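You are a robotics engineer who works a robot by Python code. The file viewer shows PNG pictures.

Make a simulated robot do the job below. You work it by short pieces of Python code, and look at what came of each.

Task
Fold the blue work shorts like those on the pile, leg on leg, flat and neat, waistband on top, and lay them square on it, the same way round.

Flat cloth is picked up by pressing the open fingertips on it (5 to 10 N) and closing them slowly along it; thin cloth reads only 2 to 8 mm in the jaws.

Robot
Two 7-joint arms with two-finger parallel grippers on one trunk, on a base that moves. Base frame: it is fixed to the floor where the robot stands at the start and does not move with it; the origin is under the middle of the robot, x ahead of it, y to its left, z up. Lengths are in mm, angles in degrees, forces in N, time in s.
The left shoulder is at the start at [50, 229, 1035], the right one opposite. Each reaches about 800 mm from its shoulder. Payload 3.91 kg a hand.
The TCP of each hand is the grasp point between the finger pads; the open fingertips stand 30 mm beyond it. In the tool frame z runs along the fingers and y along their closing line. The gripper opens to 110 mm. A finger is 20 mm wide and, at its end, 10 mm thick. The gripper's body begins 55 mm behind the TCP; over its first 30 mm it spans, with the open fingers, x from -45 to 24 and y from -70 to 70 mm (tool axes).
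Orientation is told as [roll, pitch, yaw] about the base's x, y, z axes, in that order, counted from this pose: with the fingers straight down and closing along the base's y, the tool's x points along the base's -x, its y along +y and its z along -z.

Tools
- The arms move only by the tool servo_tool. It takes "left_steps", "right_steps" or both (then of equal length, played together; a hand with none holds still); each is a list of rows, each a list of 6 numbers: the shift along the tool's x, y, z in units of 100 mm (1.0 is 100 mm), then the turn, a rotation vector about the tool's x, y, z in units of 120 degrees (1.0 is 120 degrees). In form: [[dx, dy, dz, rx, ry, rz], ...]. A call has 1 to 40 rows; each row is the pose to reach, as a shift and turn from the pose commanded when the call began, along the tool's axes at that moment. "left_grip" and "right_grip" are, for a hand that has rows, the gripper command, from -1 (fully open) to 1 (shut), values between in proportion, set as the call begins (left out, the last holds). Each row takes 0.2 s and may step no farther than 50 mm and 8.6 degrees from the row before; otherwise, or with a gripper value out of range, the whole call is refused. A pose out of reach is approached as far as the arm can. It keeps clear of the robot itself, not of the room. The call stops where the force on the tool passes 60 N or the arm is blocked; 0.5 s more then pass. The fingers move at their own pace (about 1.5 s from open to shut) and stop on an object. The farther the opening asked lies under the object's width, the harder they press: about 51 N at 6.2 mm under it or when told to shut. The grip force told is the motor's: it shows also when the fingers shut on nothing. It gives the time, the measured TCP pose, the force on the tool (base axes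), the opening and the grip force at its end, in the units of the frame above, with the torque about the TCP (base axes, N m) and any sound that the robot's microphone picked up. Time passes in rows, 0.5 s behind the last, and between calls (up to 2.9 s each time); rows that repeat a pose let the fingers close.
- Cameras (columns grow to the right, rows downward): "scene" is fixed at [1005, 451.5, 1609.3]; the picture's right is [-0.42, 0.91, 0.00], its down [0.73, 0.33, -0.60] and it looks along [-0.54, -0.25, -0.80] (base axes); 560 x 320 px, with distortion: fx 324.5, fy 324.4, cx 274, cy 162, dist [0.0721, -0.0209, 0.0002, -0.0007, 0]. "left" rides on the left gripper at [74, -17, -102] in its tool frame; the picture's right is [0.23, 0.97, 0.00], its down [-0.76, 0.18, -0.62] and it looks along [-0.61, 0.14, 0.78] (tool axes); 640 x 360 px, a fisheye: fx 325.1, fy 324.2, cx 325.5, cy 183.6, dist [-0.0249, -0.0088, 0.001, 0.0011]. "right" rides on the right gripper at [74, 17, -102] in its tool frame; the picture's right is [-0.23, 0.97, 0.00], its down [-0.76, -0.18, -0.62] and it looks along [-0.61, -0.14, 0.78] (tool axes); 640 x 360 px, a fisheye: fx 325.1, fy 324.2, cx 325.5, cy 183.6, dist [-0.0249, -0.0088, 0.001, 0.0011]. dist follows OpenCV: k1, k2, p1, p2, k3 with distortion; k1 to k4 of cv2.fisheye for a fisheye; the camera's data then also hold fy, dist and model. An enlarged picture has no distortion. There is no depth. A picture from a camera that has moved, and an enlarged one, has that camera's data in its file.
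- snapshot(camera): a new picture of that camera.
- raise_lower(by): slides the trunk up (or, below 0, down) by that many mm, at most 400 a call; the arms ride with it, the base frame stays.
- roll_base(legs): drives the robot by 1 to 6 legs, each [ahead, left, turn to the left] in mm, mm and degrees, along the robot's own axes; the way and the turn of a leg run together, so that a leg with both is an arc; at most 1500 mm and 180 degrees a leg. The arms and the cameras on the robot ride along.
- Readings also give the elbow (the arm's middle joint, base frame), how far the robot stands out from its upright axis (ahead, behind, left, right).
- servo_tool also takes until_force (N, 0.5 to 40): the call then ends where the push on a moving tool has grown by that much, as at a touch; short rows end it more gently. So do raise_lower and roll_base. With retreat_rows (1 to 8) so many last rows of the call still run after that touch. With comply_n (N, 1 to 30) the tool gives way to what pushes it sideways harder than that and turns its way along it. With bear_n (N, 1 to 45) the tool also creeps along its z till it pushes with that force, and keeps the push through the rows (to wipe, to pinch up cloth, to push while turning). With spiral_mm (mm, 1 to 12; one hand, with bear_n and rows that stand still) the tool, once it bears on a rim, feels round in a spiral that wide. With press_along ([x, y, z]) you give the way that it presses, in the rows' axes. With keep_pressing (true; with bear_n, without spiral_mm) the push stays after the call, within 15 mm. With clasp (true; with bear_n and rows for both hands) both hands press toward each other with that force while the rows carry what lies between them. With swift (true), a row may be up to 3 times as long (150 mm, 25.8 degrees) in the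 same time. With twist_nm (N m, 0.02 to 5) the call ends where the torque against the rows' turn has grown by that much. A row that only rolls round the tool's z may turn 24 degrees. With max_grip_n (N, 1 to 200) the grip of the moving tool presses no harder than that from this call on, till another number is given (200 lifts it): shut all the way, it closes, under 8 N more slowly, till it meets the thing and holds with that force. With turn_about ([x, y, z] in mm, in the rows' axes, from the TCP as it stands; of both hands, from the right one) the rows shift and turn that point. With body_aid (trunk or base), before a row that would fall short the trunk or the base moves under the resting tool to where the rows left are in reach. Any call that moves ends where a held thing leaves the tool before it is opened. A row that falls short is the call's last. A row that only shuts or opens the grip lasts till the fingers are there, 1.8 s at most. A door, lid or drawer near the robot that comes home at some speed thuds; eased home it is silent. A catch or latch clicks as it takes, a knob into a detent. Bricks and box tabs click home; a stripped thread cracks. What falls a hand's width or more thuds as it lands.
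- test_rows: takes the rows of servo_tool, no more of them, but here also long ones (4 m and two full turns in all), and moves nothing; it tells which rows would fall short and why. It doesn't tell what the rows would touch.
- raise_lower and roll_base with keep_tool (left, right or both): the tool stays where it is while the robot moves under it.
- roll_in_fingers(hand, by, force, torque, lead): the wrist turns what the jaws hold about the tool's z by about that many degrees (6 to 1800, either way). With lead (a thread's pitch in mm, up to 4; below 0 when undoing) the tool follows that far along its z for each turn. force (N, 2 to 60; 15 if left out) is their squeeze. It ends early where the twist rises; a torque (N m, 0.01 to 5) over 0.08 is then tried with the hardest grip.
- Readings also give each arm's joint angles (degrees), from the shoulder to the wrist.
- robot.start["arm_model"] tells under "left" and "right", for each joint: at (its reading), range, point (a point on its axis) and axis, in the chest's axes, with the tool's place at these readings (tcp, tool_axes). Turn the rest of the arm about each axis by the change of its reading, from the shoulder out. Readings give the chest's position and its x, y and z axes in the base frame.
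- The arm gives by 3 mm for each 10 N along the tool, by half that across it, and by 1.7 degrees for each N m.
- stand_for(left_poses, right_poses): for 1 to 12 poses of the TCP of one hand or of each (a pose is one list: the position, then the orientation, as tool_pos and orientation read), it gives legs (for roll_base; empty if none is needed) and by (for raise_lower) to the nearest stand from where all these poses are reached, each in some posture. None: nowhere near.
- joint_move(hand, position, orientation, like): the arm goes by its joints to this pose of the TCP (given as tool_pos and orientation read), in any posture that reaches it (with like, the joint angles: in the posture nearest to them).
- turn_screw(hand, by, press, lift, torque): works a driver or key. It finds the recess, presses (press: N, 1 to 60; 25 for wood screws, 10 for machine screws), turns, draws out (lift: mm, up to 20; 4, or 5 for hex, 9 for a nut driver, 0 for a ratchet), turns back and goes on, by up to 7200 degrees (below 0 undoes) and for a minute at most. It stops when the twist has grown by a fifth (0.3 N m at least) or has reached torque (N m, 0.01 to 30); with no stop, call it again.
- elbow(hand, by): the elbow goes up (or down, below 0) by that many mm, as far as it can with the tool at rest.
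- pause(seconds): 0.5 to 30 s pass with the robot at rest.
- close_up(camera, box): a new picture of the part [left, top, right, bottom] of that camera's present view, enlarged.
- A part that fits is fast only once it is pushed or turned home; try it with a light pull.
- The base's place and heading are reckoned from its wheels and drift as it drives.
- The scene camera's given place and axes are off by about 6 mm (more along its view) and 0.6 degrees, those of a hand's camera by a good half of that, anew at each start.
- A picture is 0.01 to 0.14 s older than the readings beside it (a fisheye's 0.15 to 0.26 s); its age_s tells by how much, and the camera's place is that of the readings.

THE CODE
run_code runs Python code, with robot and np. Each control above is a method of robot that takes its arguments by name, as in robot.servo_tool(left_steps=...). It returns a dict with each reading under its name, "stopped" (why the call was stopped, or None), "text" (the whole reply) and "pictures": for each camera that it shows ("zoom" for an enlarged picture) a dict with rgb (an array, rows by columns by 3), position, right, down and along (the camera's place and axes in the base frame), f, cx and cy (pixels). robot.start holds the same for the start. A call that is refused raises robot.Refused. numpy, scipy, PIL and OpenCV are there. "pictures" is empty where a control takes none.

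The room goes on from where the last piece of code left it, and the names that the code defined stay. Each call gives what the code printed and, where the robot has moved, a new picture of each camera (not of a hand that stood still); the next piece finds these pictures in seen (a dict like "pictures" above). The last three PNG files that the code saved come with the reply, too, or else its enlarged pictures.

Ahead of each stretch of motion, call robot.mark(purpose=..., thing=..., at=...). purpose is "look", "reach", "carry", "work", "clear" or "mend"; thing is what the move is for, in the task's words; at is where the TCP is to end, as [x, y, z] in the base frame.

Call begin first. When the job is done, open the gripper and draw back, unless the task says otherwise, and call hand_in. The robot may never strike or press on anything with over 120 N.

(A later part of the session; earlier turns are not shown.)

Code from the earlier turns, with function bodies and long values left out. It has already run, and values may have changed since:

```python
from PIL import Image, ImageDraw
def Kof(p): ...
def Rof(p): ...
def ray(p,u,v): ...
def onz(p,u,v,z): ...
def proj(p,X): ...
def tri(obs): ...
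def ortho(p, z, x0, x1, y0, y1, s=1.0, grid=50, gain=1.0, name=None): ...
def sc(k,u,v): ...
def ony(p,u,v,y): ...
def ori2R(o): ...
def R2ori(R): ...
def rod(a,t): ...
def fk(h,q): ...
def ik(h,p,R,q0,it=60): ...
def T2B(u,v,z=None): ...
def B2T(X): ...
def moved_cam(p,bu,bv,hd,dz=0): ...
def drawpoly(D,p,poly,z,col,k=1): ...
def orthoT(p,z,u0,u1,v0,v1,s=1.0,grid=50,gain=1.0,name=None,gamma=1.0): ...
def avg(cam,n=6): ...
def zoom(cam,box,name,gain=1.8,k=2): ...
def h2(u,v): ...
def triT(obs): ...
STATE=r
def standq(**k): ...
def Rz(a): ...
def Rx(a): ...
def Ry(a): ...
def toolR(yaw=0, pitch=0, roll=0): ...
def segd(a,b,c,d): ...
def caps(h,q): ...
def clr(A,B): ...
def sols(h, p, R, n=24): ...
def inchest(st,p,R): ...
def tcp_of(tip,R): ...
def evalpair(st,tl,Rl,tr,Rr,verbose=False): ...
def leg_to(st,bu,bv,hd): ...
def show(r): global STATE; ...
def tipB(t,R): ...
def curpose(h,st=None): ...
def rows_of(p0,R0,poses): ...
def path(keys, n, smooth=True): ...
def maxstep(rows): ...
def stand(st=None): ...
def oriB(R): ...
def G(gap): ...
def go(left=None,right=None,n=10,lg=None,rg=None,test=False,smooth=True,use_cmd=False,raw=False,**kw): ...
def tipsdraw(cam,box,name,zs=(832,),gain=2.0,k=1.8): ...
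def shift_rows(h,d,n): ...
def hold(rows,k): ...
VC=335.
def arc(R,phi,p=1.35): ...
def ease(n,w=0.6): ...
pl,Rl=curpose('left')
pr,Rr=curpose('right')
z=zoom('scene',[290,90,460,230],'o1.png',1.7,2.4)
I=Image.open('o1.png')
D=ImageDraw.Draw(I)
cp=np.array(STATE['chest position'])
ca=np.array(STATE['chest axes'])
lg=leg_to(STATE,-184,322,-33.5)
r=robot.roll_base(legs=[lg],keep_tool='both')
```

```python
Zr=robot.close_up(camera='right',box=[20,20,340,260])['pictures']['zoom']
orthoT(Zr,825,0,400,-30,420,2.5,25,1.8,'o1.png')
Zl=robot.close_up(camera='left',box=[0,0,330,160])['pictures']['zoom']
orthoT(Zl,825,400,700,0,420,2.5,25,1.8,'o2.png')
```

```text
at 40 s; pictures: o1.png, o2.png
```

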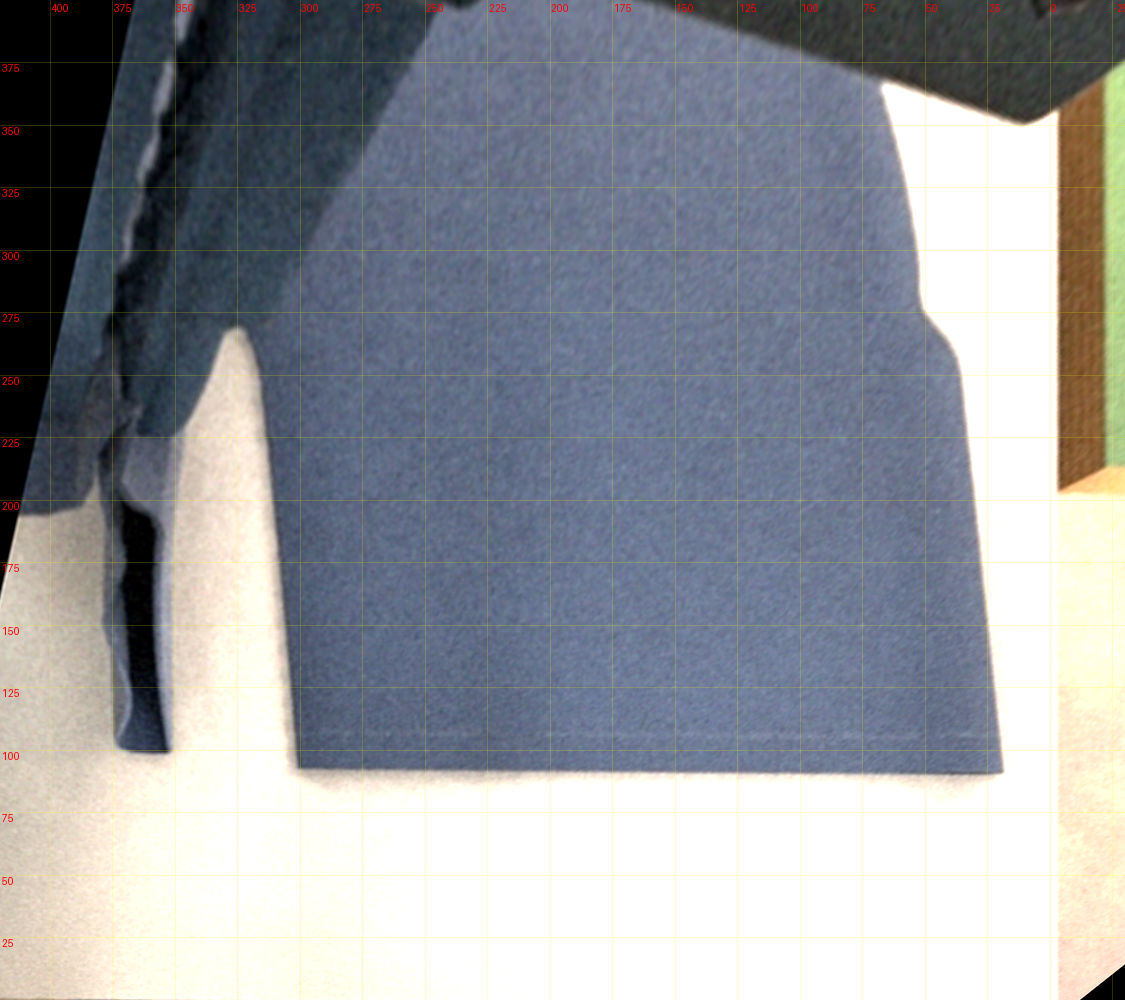

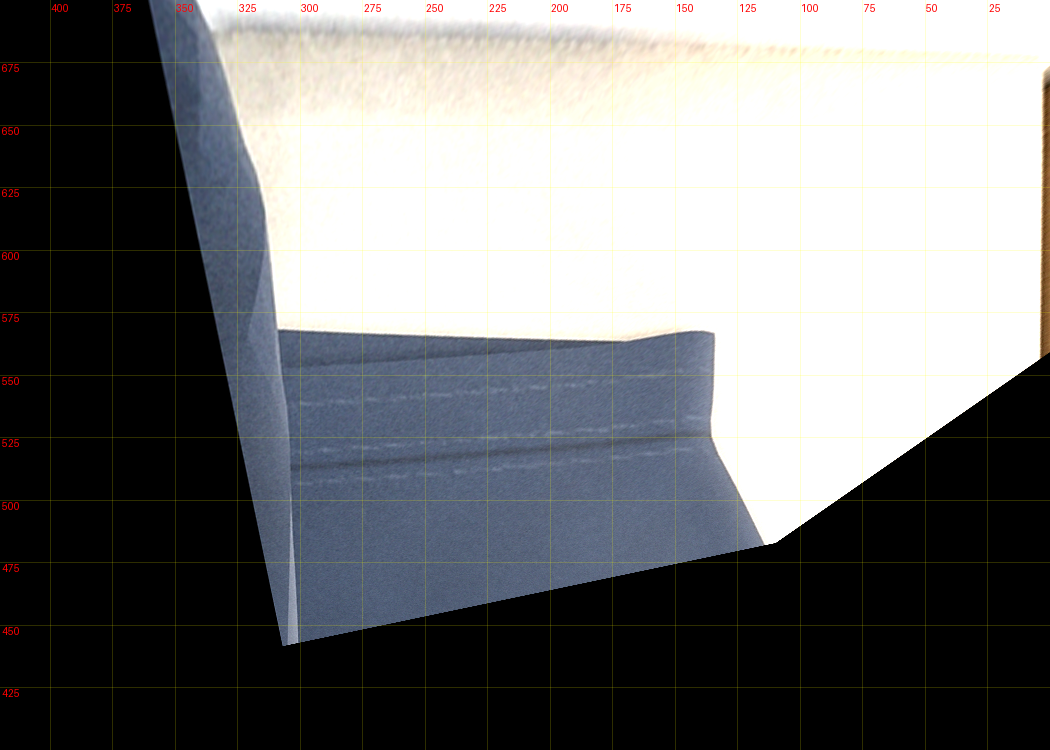

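```python
pl,Rl=curpose('left');pr,Rr=curpose('right')
Lp=[];Rp=[]
for t in ease(17):
    ph=86+94*t
    x,z=arc(132+4*t,ph,1.45);Lp.append(((549-3*t,VC+x,828+z+10*t*t-3*(1-t)),toolR(0,35+4*t,25*t)))
    x,z=arc(252+2*t,ph,1.45);Rp.append(((115-2*t,VC+x,827+z+10*t*t-4*(1-t)),toolR(0,0,15+25*t)))
print([np.round(p[0]).tolist() for p in Rp[::4]],[np.round(p[0]).tolist() for p in Lp[::4]])
r=go(left=Lp,right=Rp,raw=True)
```

```text
[[115.0, 340.0, 1059.0], [115.0, 262.0, 1037.0], [114.0, 174.0, 980.0], [113.0, 108.0, 901.0], [113.0, 81.0, 837.0]] [[549.0, 338.0, 949.0], [548.0, 297.0, 938.0], [547.0, 250.0, 910.0], [547.0, 214.0, 871.0], [546.0, 199.0, 838.0]]
left maxstep (np.float64(14.8), np.float64(1.9))
right maxstep (np.float64(28.0), np.float64(1.9))
t 44.2 stopped None
left tip [545.  198.4 838.7] z [ 0.63  0.33 -0.71] y [-0.    0.91  0.42] F [-2.4 -0.8  1. ] gap 4.2 gf 50.0 q [80, 11, -117, 39, 58, -71, 72]
right tip [113.2  80.9 837.1] z [ 0.01  0.64 -0.77] y [-0.    0.77  0.64] F [3.  1.1 1.2] gap 3.7 gf 51.2 q [59, 35, -80, 92, -76, 70, -167]
base [-186.  320.] -33.6 chest z 1184.9
  > left joints allow a turn about the tool's z of: [240.0, -100.0]
  > right joints allow a turn about the tool's z of: [360.0, 0.0]
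  > stops so far: 2
at 44 s; pictures: scene, right, left
```

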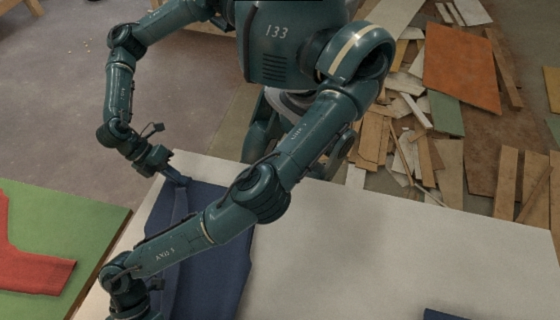

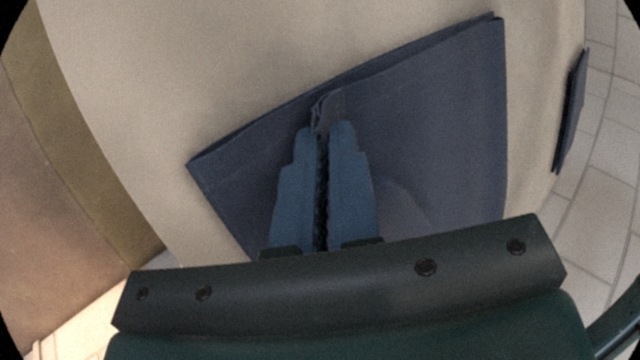

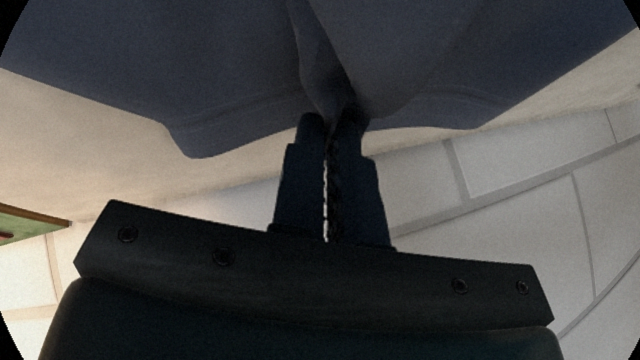

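```python
Zr=zoom('right',[170,0,520,260],'o1.png',2.0,1.8)
Zl=zoom('left',[130,0,520,200],'o2.png',2.6,1.8)
a=orthoT(Zr,827,50,300,0,360,2.5,25,1.8);b=orthoT(Zl,827,400,650,60,420,2.5,25,2.4)
o=Image.new('RGB',(1800,1150));o.paste(a,(0,0));o.paste(b,(900,0))
z=robot.close_up(camera='scene',box=[100,150,280,320])['pictures']['zoom'];o.paste(Image.fromarray(np.clip(z['rgb']*1.8,0,255).astype(np.uint8)).resize((910,520)),(0,630));o.save('o3.png')
```

```text
at 44 s; pictures: o1.png, o2.png, o3.png
```

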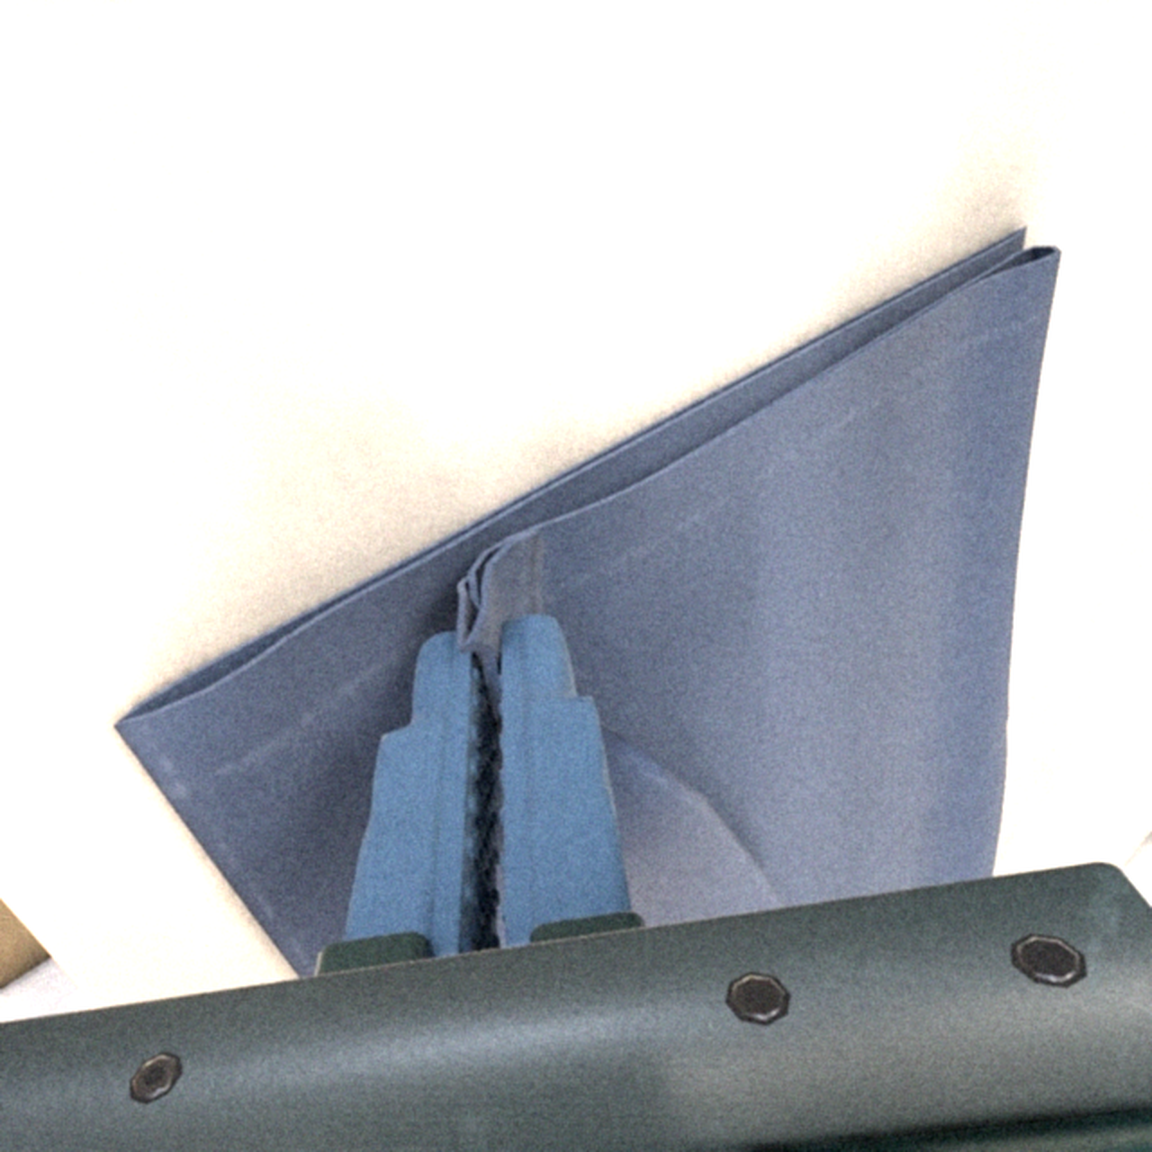

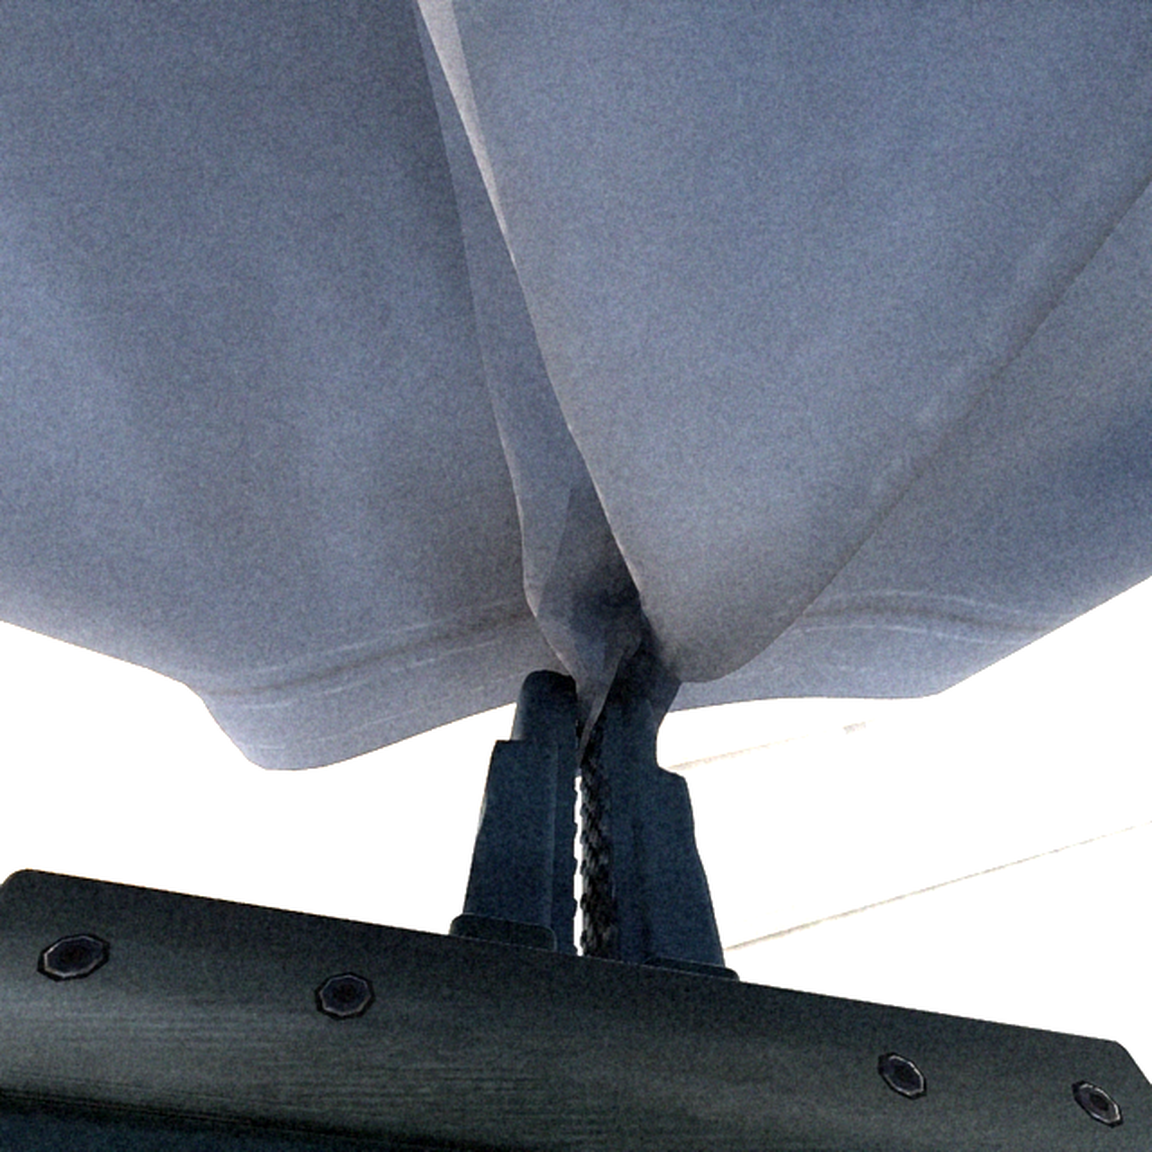

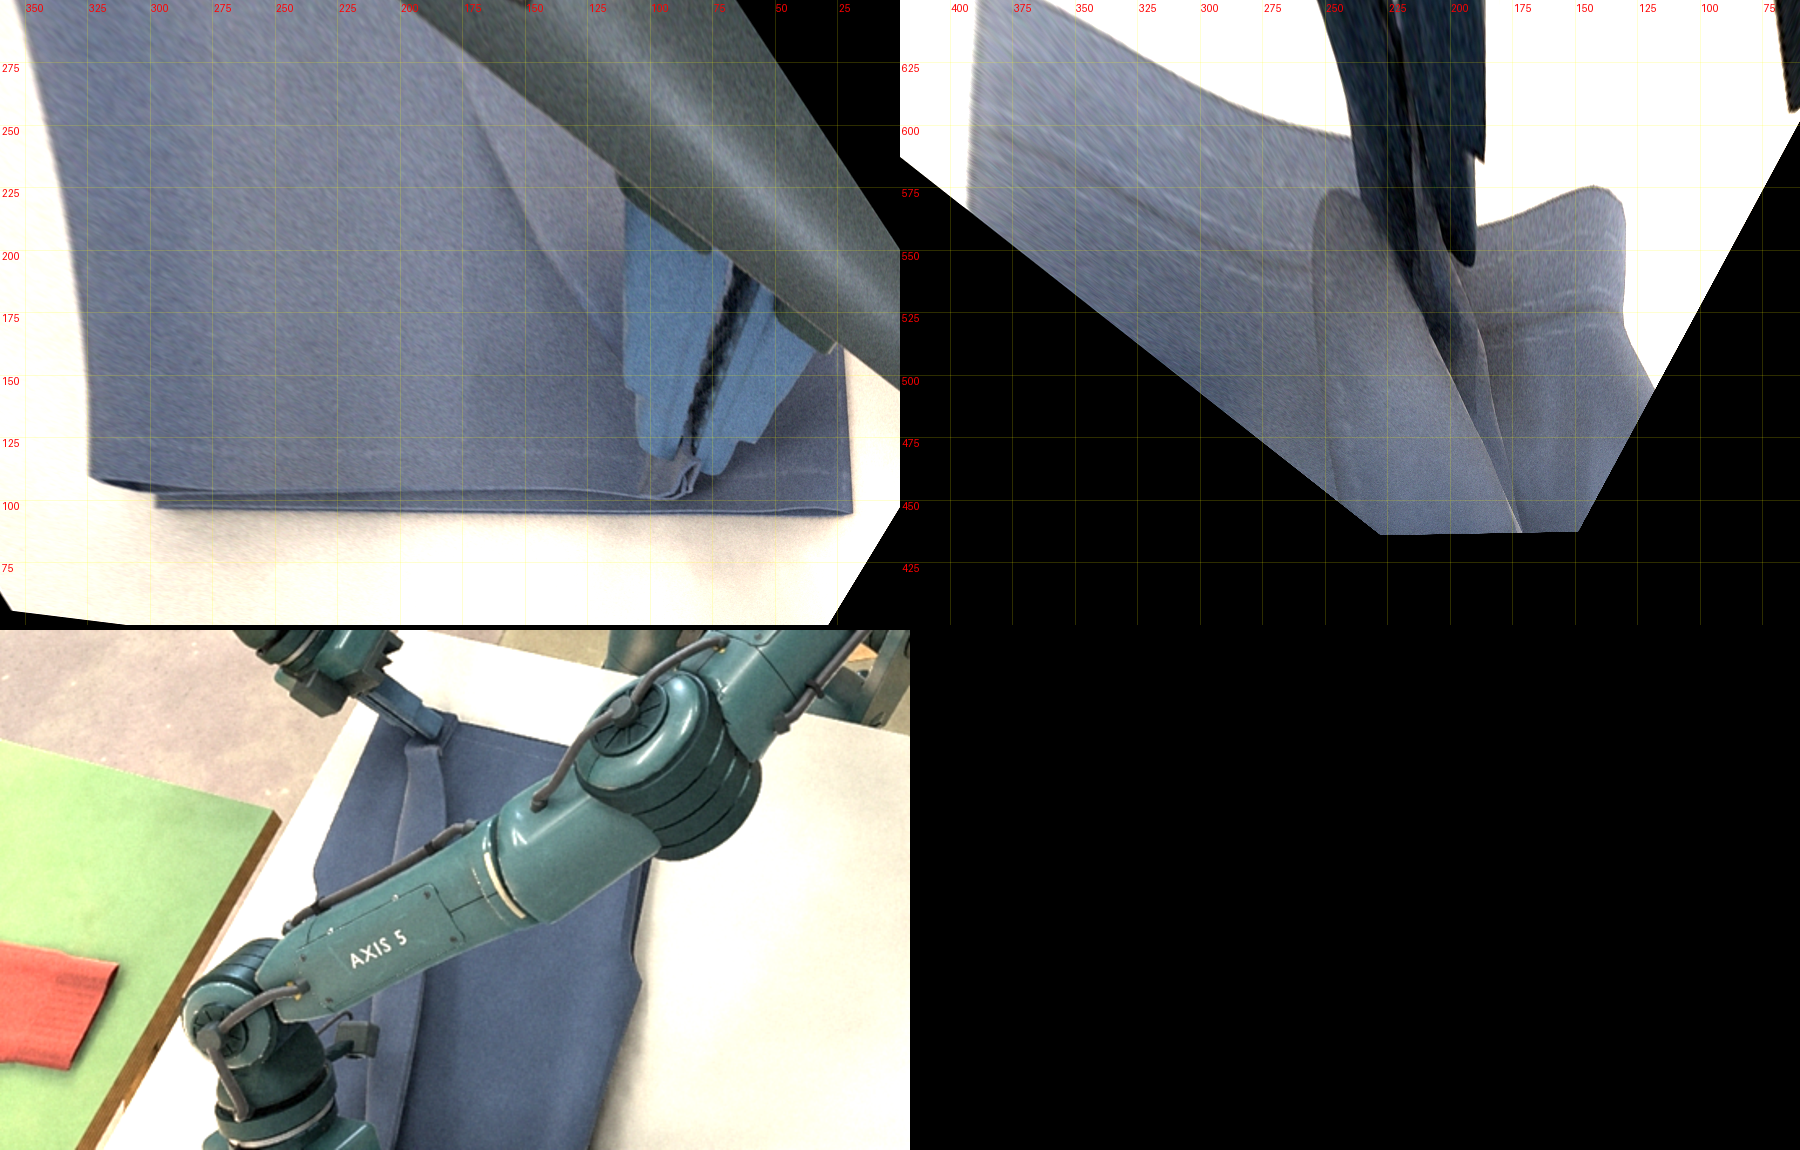

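```python
pl,Rl=curpose('left');pr,Rr=curpose('right')
robot.mark(purpose='clear',thing='blue work shorts',at=tipB((113,20,850),toolR(0,0,25)).tolist())
r=go(left=[(pl+[-1,-3,7],Rl)],right=[(pr+[0,-3,9],Rr)],n=3,lg=40,rg=40)
Zr=zoom('right',[170,0,520,260],'o1.png',2.0,1.6)
Zl=zoom('left',[130,0,520,200],'o2.png',2.6,1.6)
z=zoom('scene',[100,150,280,320],'o3.png',1.8,2)
```

```text
left maxstep (np.float64(3.1), np.float64(0.0))
right maxstep (np.float64(3.9), np.float64(0.0))
t 45.4 stopped None
left tip [544.8 195.2 844.2] z [ 0.63  0.33 -0.71] y [0.   0.91 0.42] F [-0.  -0.2 -0.6] gap 40.0 gf 0.0 q [80, 11, -117, 40, 58, -71, 71]
right tip [112.9  77.7 845.7] z [ 0.    0.64 -0.77] y [0.   0.77 0.64] F [ 1.1  0.4 -0.5] gap 39.8 gf 0.0 q [60, 35, -79, 92, -76, 71, -166]
base [-186.  320.] -33.6 chest z 1184.8
  > left joints allow a turn about the tool's z of: [240.0, -100.0]
  > right joints allow a turn about the tool's z of: [360.0, 0.0]
  > stops so far: 2
at 46 s; pictures: scene, right, left, o1.png, o2.png, o3.png
```

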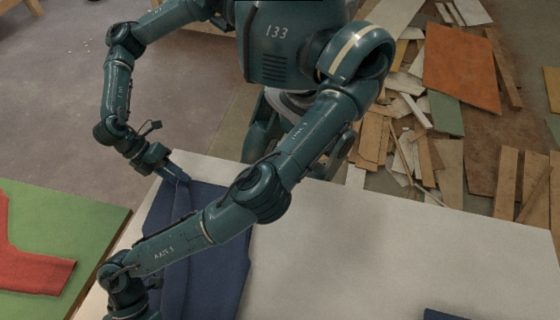

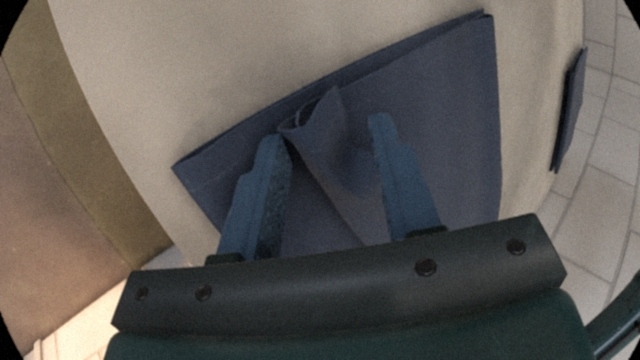

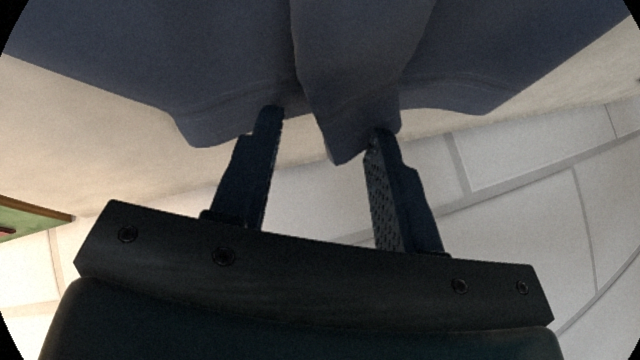

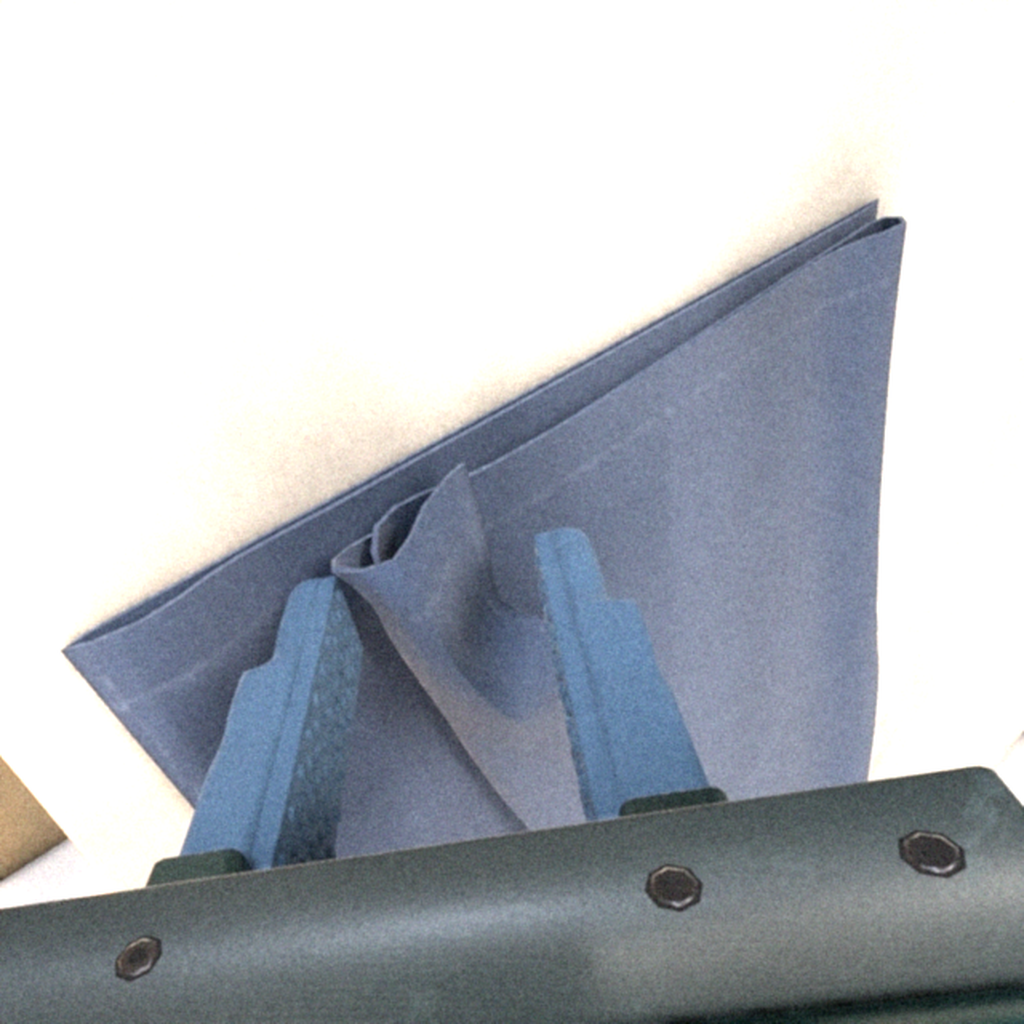

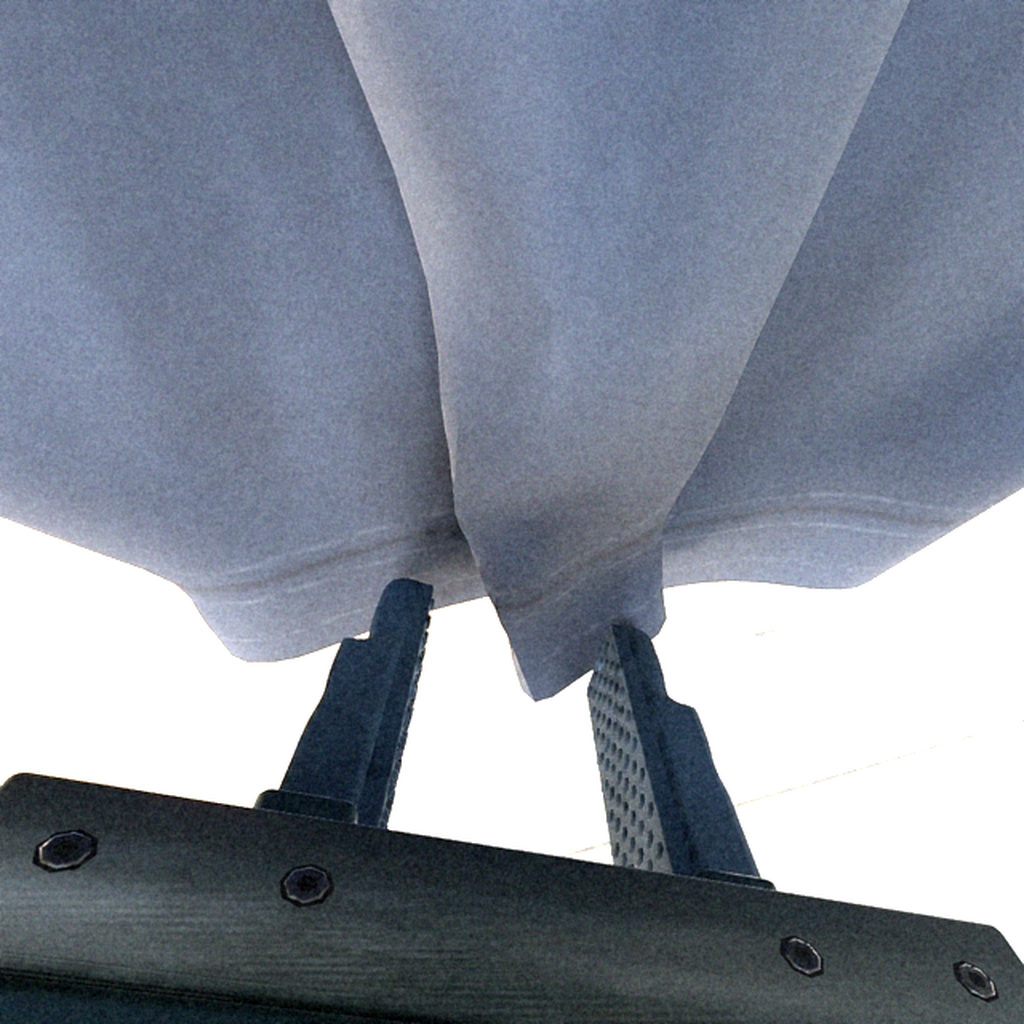

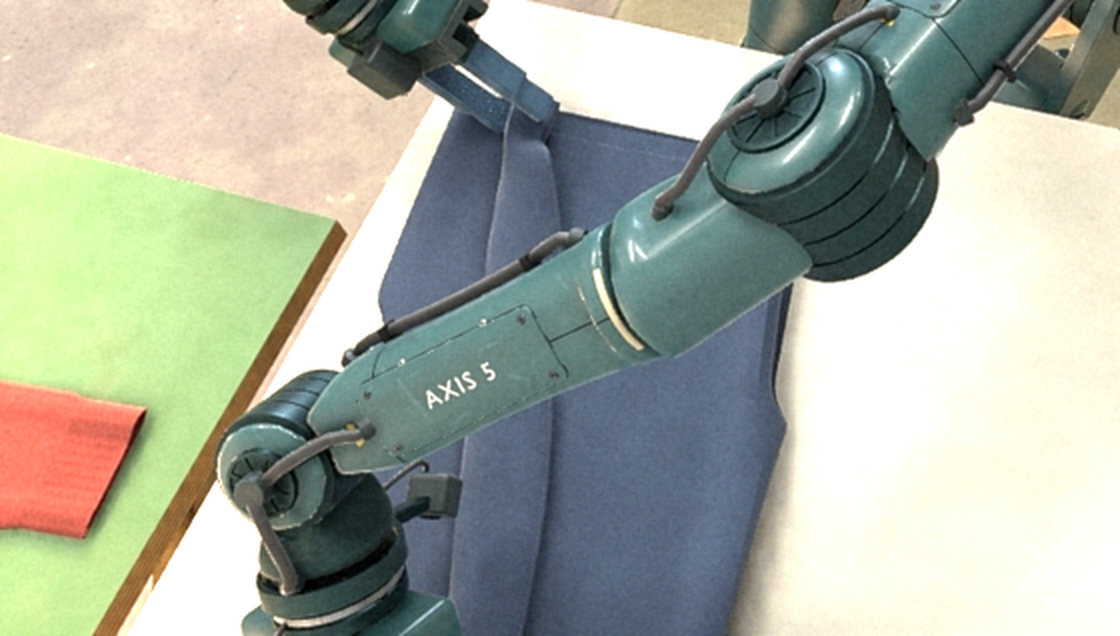

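```python
ZSs=robot.close_up(camera='scene',box=[100,150,280,320])['pictures']['zoom']
a=orthoT(ZSs,833,50,480,0,360,2.2,25,1.8)
o=Image.new('RGB',(1600,950));o.paste(a,(0,0));o.paste(orthoT(Zr,832,60,260,0,260,2.3,25,2),(800,490));o.paste(orthoT(Zl,838,420,630,80,400,2.3,25,2.4),(800,0));o.save('o1.png')
k=1/1.6
for z in (830,840,850,860):
    print(z,'R corner',B2T(onz(Zr,463*k,465*k,z))[:2].round(),'R edge',B2T(onz(Zr,520*k,610*k,z))[:2].round(),'| L edge',B2T(onz(Zl,663*k,520*k,z))[:2].round(),B2T(onz(Zl,663*k,625*k,z))[:2].round(),B2T(onz(Zl,800*k,250*k,z))[:2].round(),'L fold',B2T(onz(Zl,535*k,700*k,z))[:2].round(),B2T(onz(Zl,460*k,520*k,z))[:2].round())
print(B2T(Zl['position']),B2T(Zr['position']))
```

```text
830 R corner [102. 102.] R edge [146. 110.] | L edge [528. 233.] [615. 272.] [461. 222.] L fold [696. 238.] [512. 183.]
840 R corner [97. 94.] R edge [138. 102.] | L edge [507. 220.] [579. 253.] [451. 211.] L fold [646. 224.] [493. 178.]
850 R corner [92. 87.] R edge [129.  94.] | L edge [485. 207.] [543. 233.] [441. 200.] L fold [596. 210.] [475. 174.]
860 R corner [87. 79.] R edge [121.  86.] | L edge [464. 194.] [507. 213.] [432. 189.] L fold [547. 196.] [457. 169.]
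[403.82055874 156.55572918 888.7       ] [ 39.50052419   6.33708045 957.4       ]
at 46 s; pictures: o1.png
```

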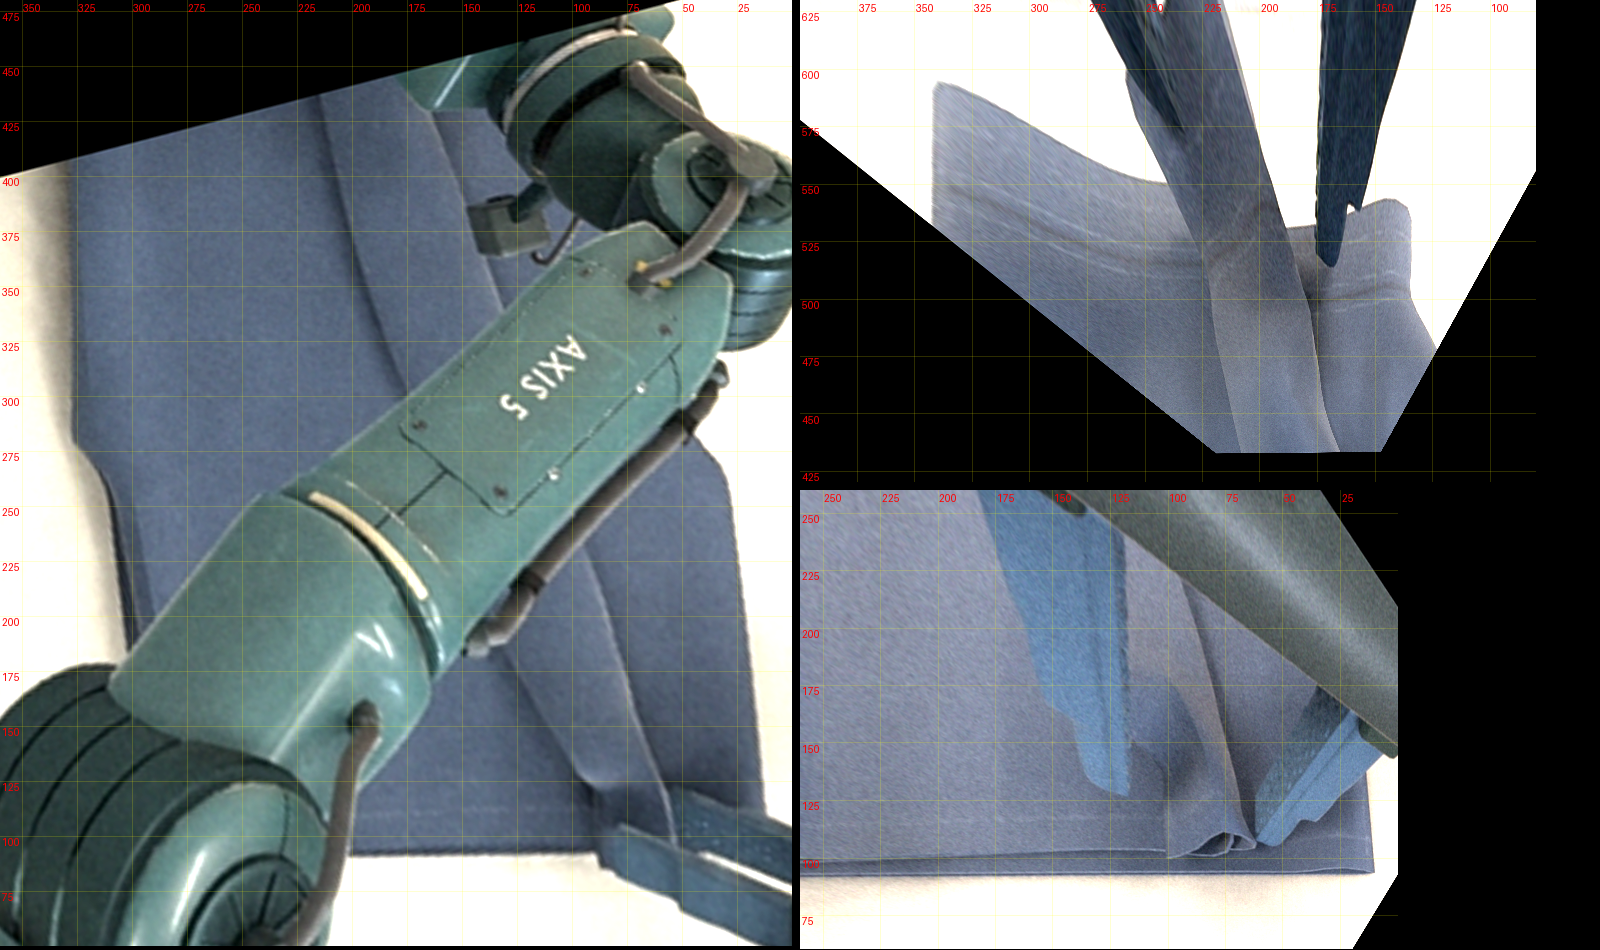

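```python
robot.mark(purpose='work',thing='brush the turned-back seam of the shorts flat',at=tipB((122,-25,845),toolR(0,0,-5)).tolist())
r=go(left=[((543,212,848),toolR(0,39,8)),((542,216,842),toolR(0,39,-4))],right=[((120,79,845),toolR(0,0,14)),((124,80,834),toolR(0,0,-4))],n=8,lg=80,rg=80)
Zr=zoom('right',[170,0,520,260],'o1.png',2.0,1.4)
Zl=zoom('left',[130,0,520,200],'o2.png',2.6,1.4)
```

```text
left maxstep (np.float64(6.1), np.float64(4.5))
right maxstep (np.float64(5.1), np.float64(6.8))
t 47.5 stopped None
left tip [542.1 216.2 842.9] z [ 0.63 -0.05 -0.78] y [-0.    1.   -0.07] F [-0.1 -0.5 -0.5] gap 80.1 gf 0.1 q [84, 34, -114, 70, 50, -53, 96]
right tip [123.6  80.5 834.8] z [ 0.   -0.07 -1.  ] y [ 0.    1.   -0.07] F [ 0.1 -0.4  0.2] gap 79.9 gf 0.0 q [76, 19, -98, 102, -109, 84, -128]
base [-186.  320.] -33.6 chest z 1184.4
  > left joints allow a turn about the tool's z of: [280.0, -160.0]
  > right joints allow a turn about the tool's z of: [320.0, -40.0]
  > stops so far: 2
at 48 s; pictures: scene, right, left, o1.png, o2.png
```

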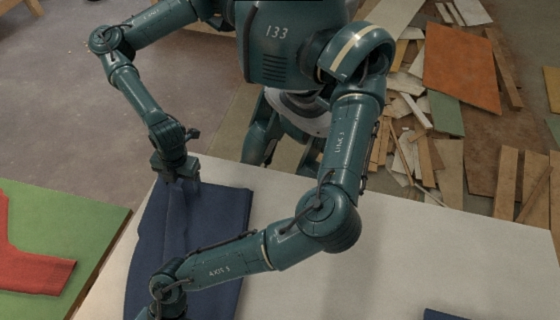

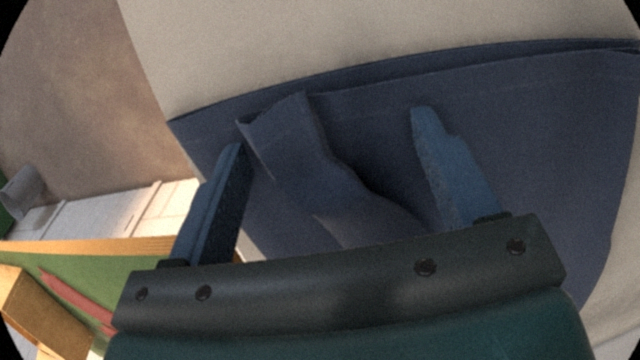

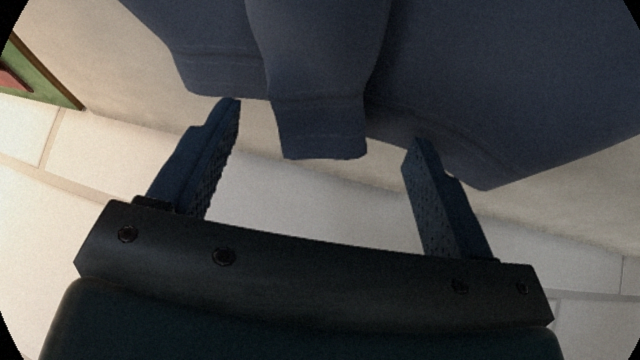

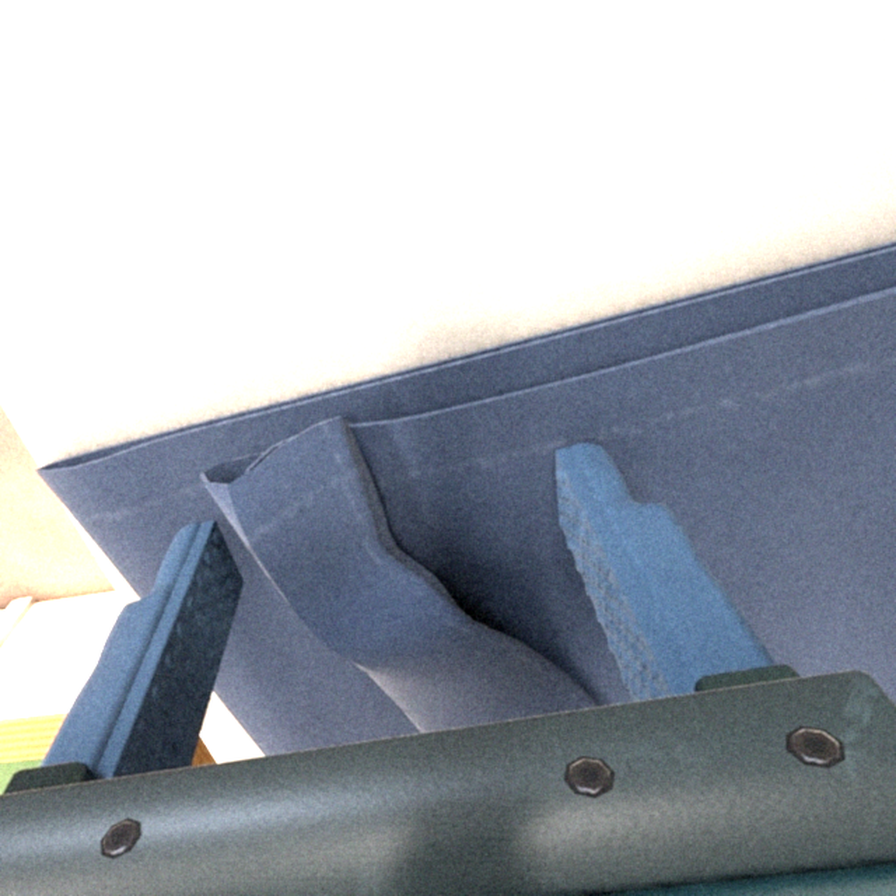

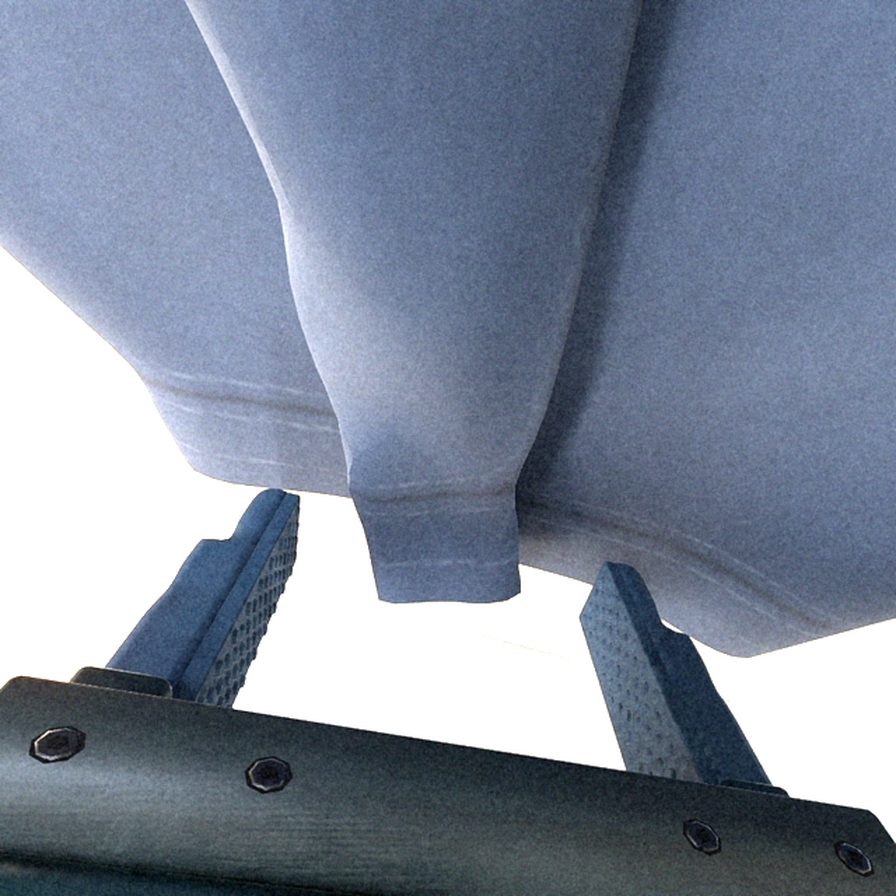

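```python
RLs=toolR(0,39,-4);RRs=toolR(0,0,-4)
r=go(left=[((536,190,841),RLs),((534,140,842),RLs),((534,92,852),RLs)],right=[((130,58,831.5),RRs),((131,10,832),RRs),((131,-32,840),RRs)],n=9)
Zr=zoom('right',[170,0,640,300],'o1.png',2.0,1.4)
Zl=zoom('left',[200,0,640,200],'o2.png',2.6,1.4)
z=zoom('scene',[100,150,280,320],'o3.png',1.8,2)
```

```text
left maxstep (np.float64(17.5), np.float64(0.1))
right maxstep (np.float64(16.0), np.float64(0.1))
t 49.8 stopped None
left tip [533.8  92.4 851.2] z [ 0.63 -0.05 -0.78] y [-0.    1.   -0.07] F [ 0.   0.  -0.4] gap 80.1 gf 0.1 q [80, 10, -109, 41, 57, -55, 86]
right tip [131.5 -33.  839.5] z [-0.   -0.07 -1.  ] y [-0.    1.   -0.07] F [ 0.3 -0.2  0. ] gap 79.9 gf 0.1 q [78, 30, -97, 95, -105, 80, -146]
base [-186.  320.] -33.6 chest z 1187.1
  > left joints allow a turn about the tool's z of: [260.0, -90.0]
  > right joints allow a turn about the tool's z of: [340.0, -20.0]
  > stops so far: 2
at 50 s; pictures: scene, right, left, o1.png, o2.png, o3.png
```

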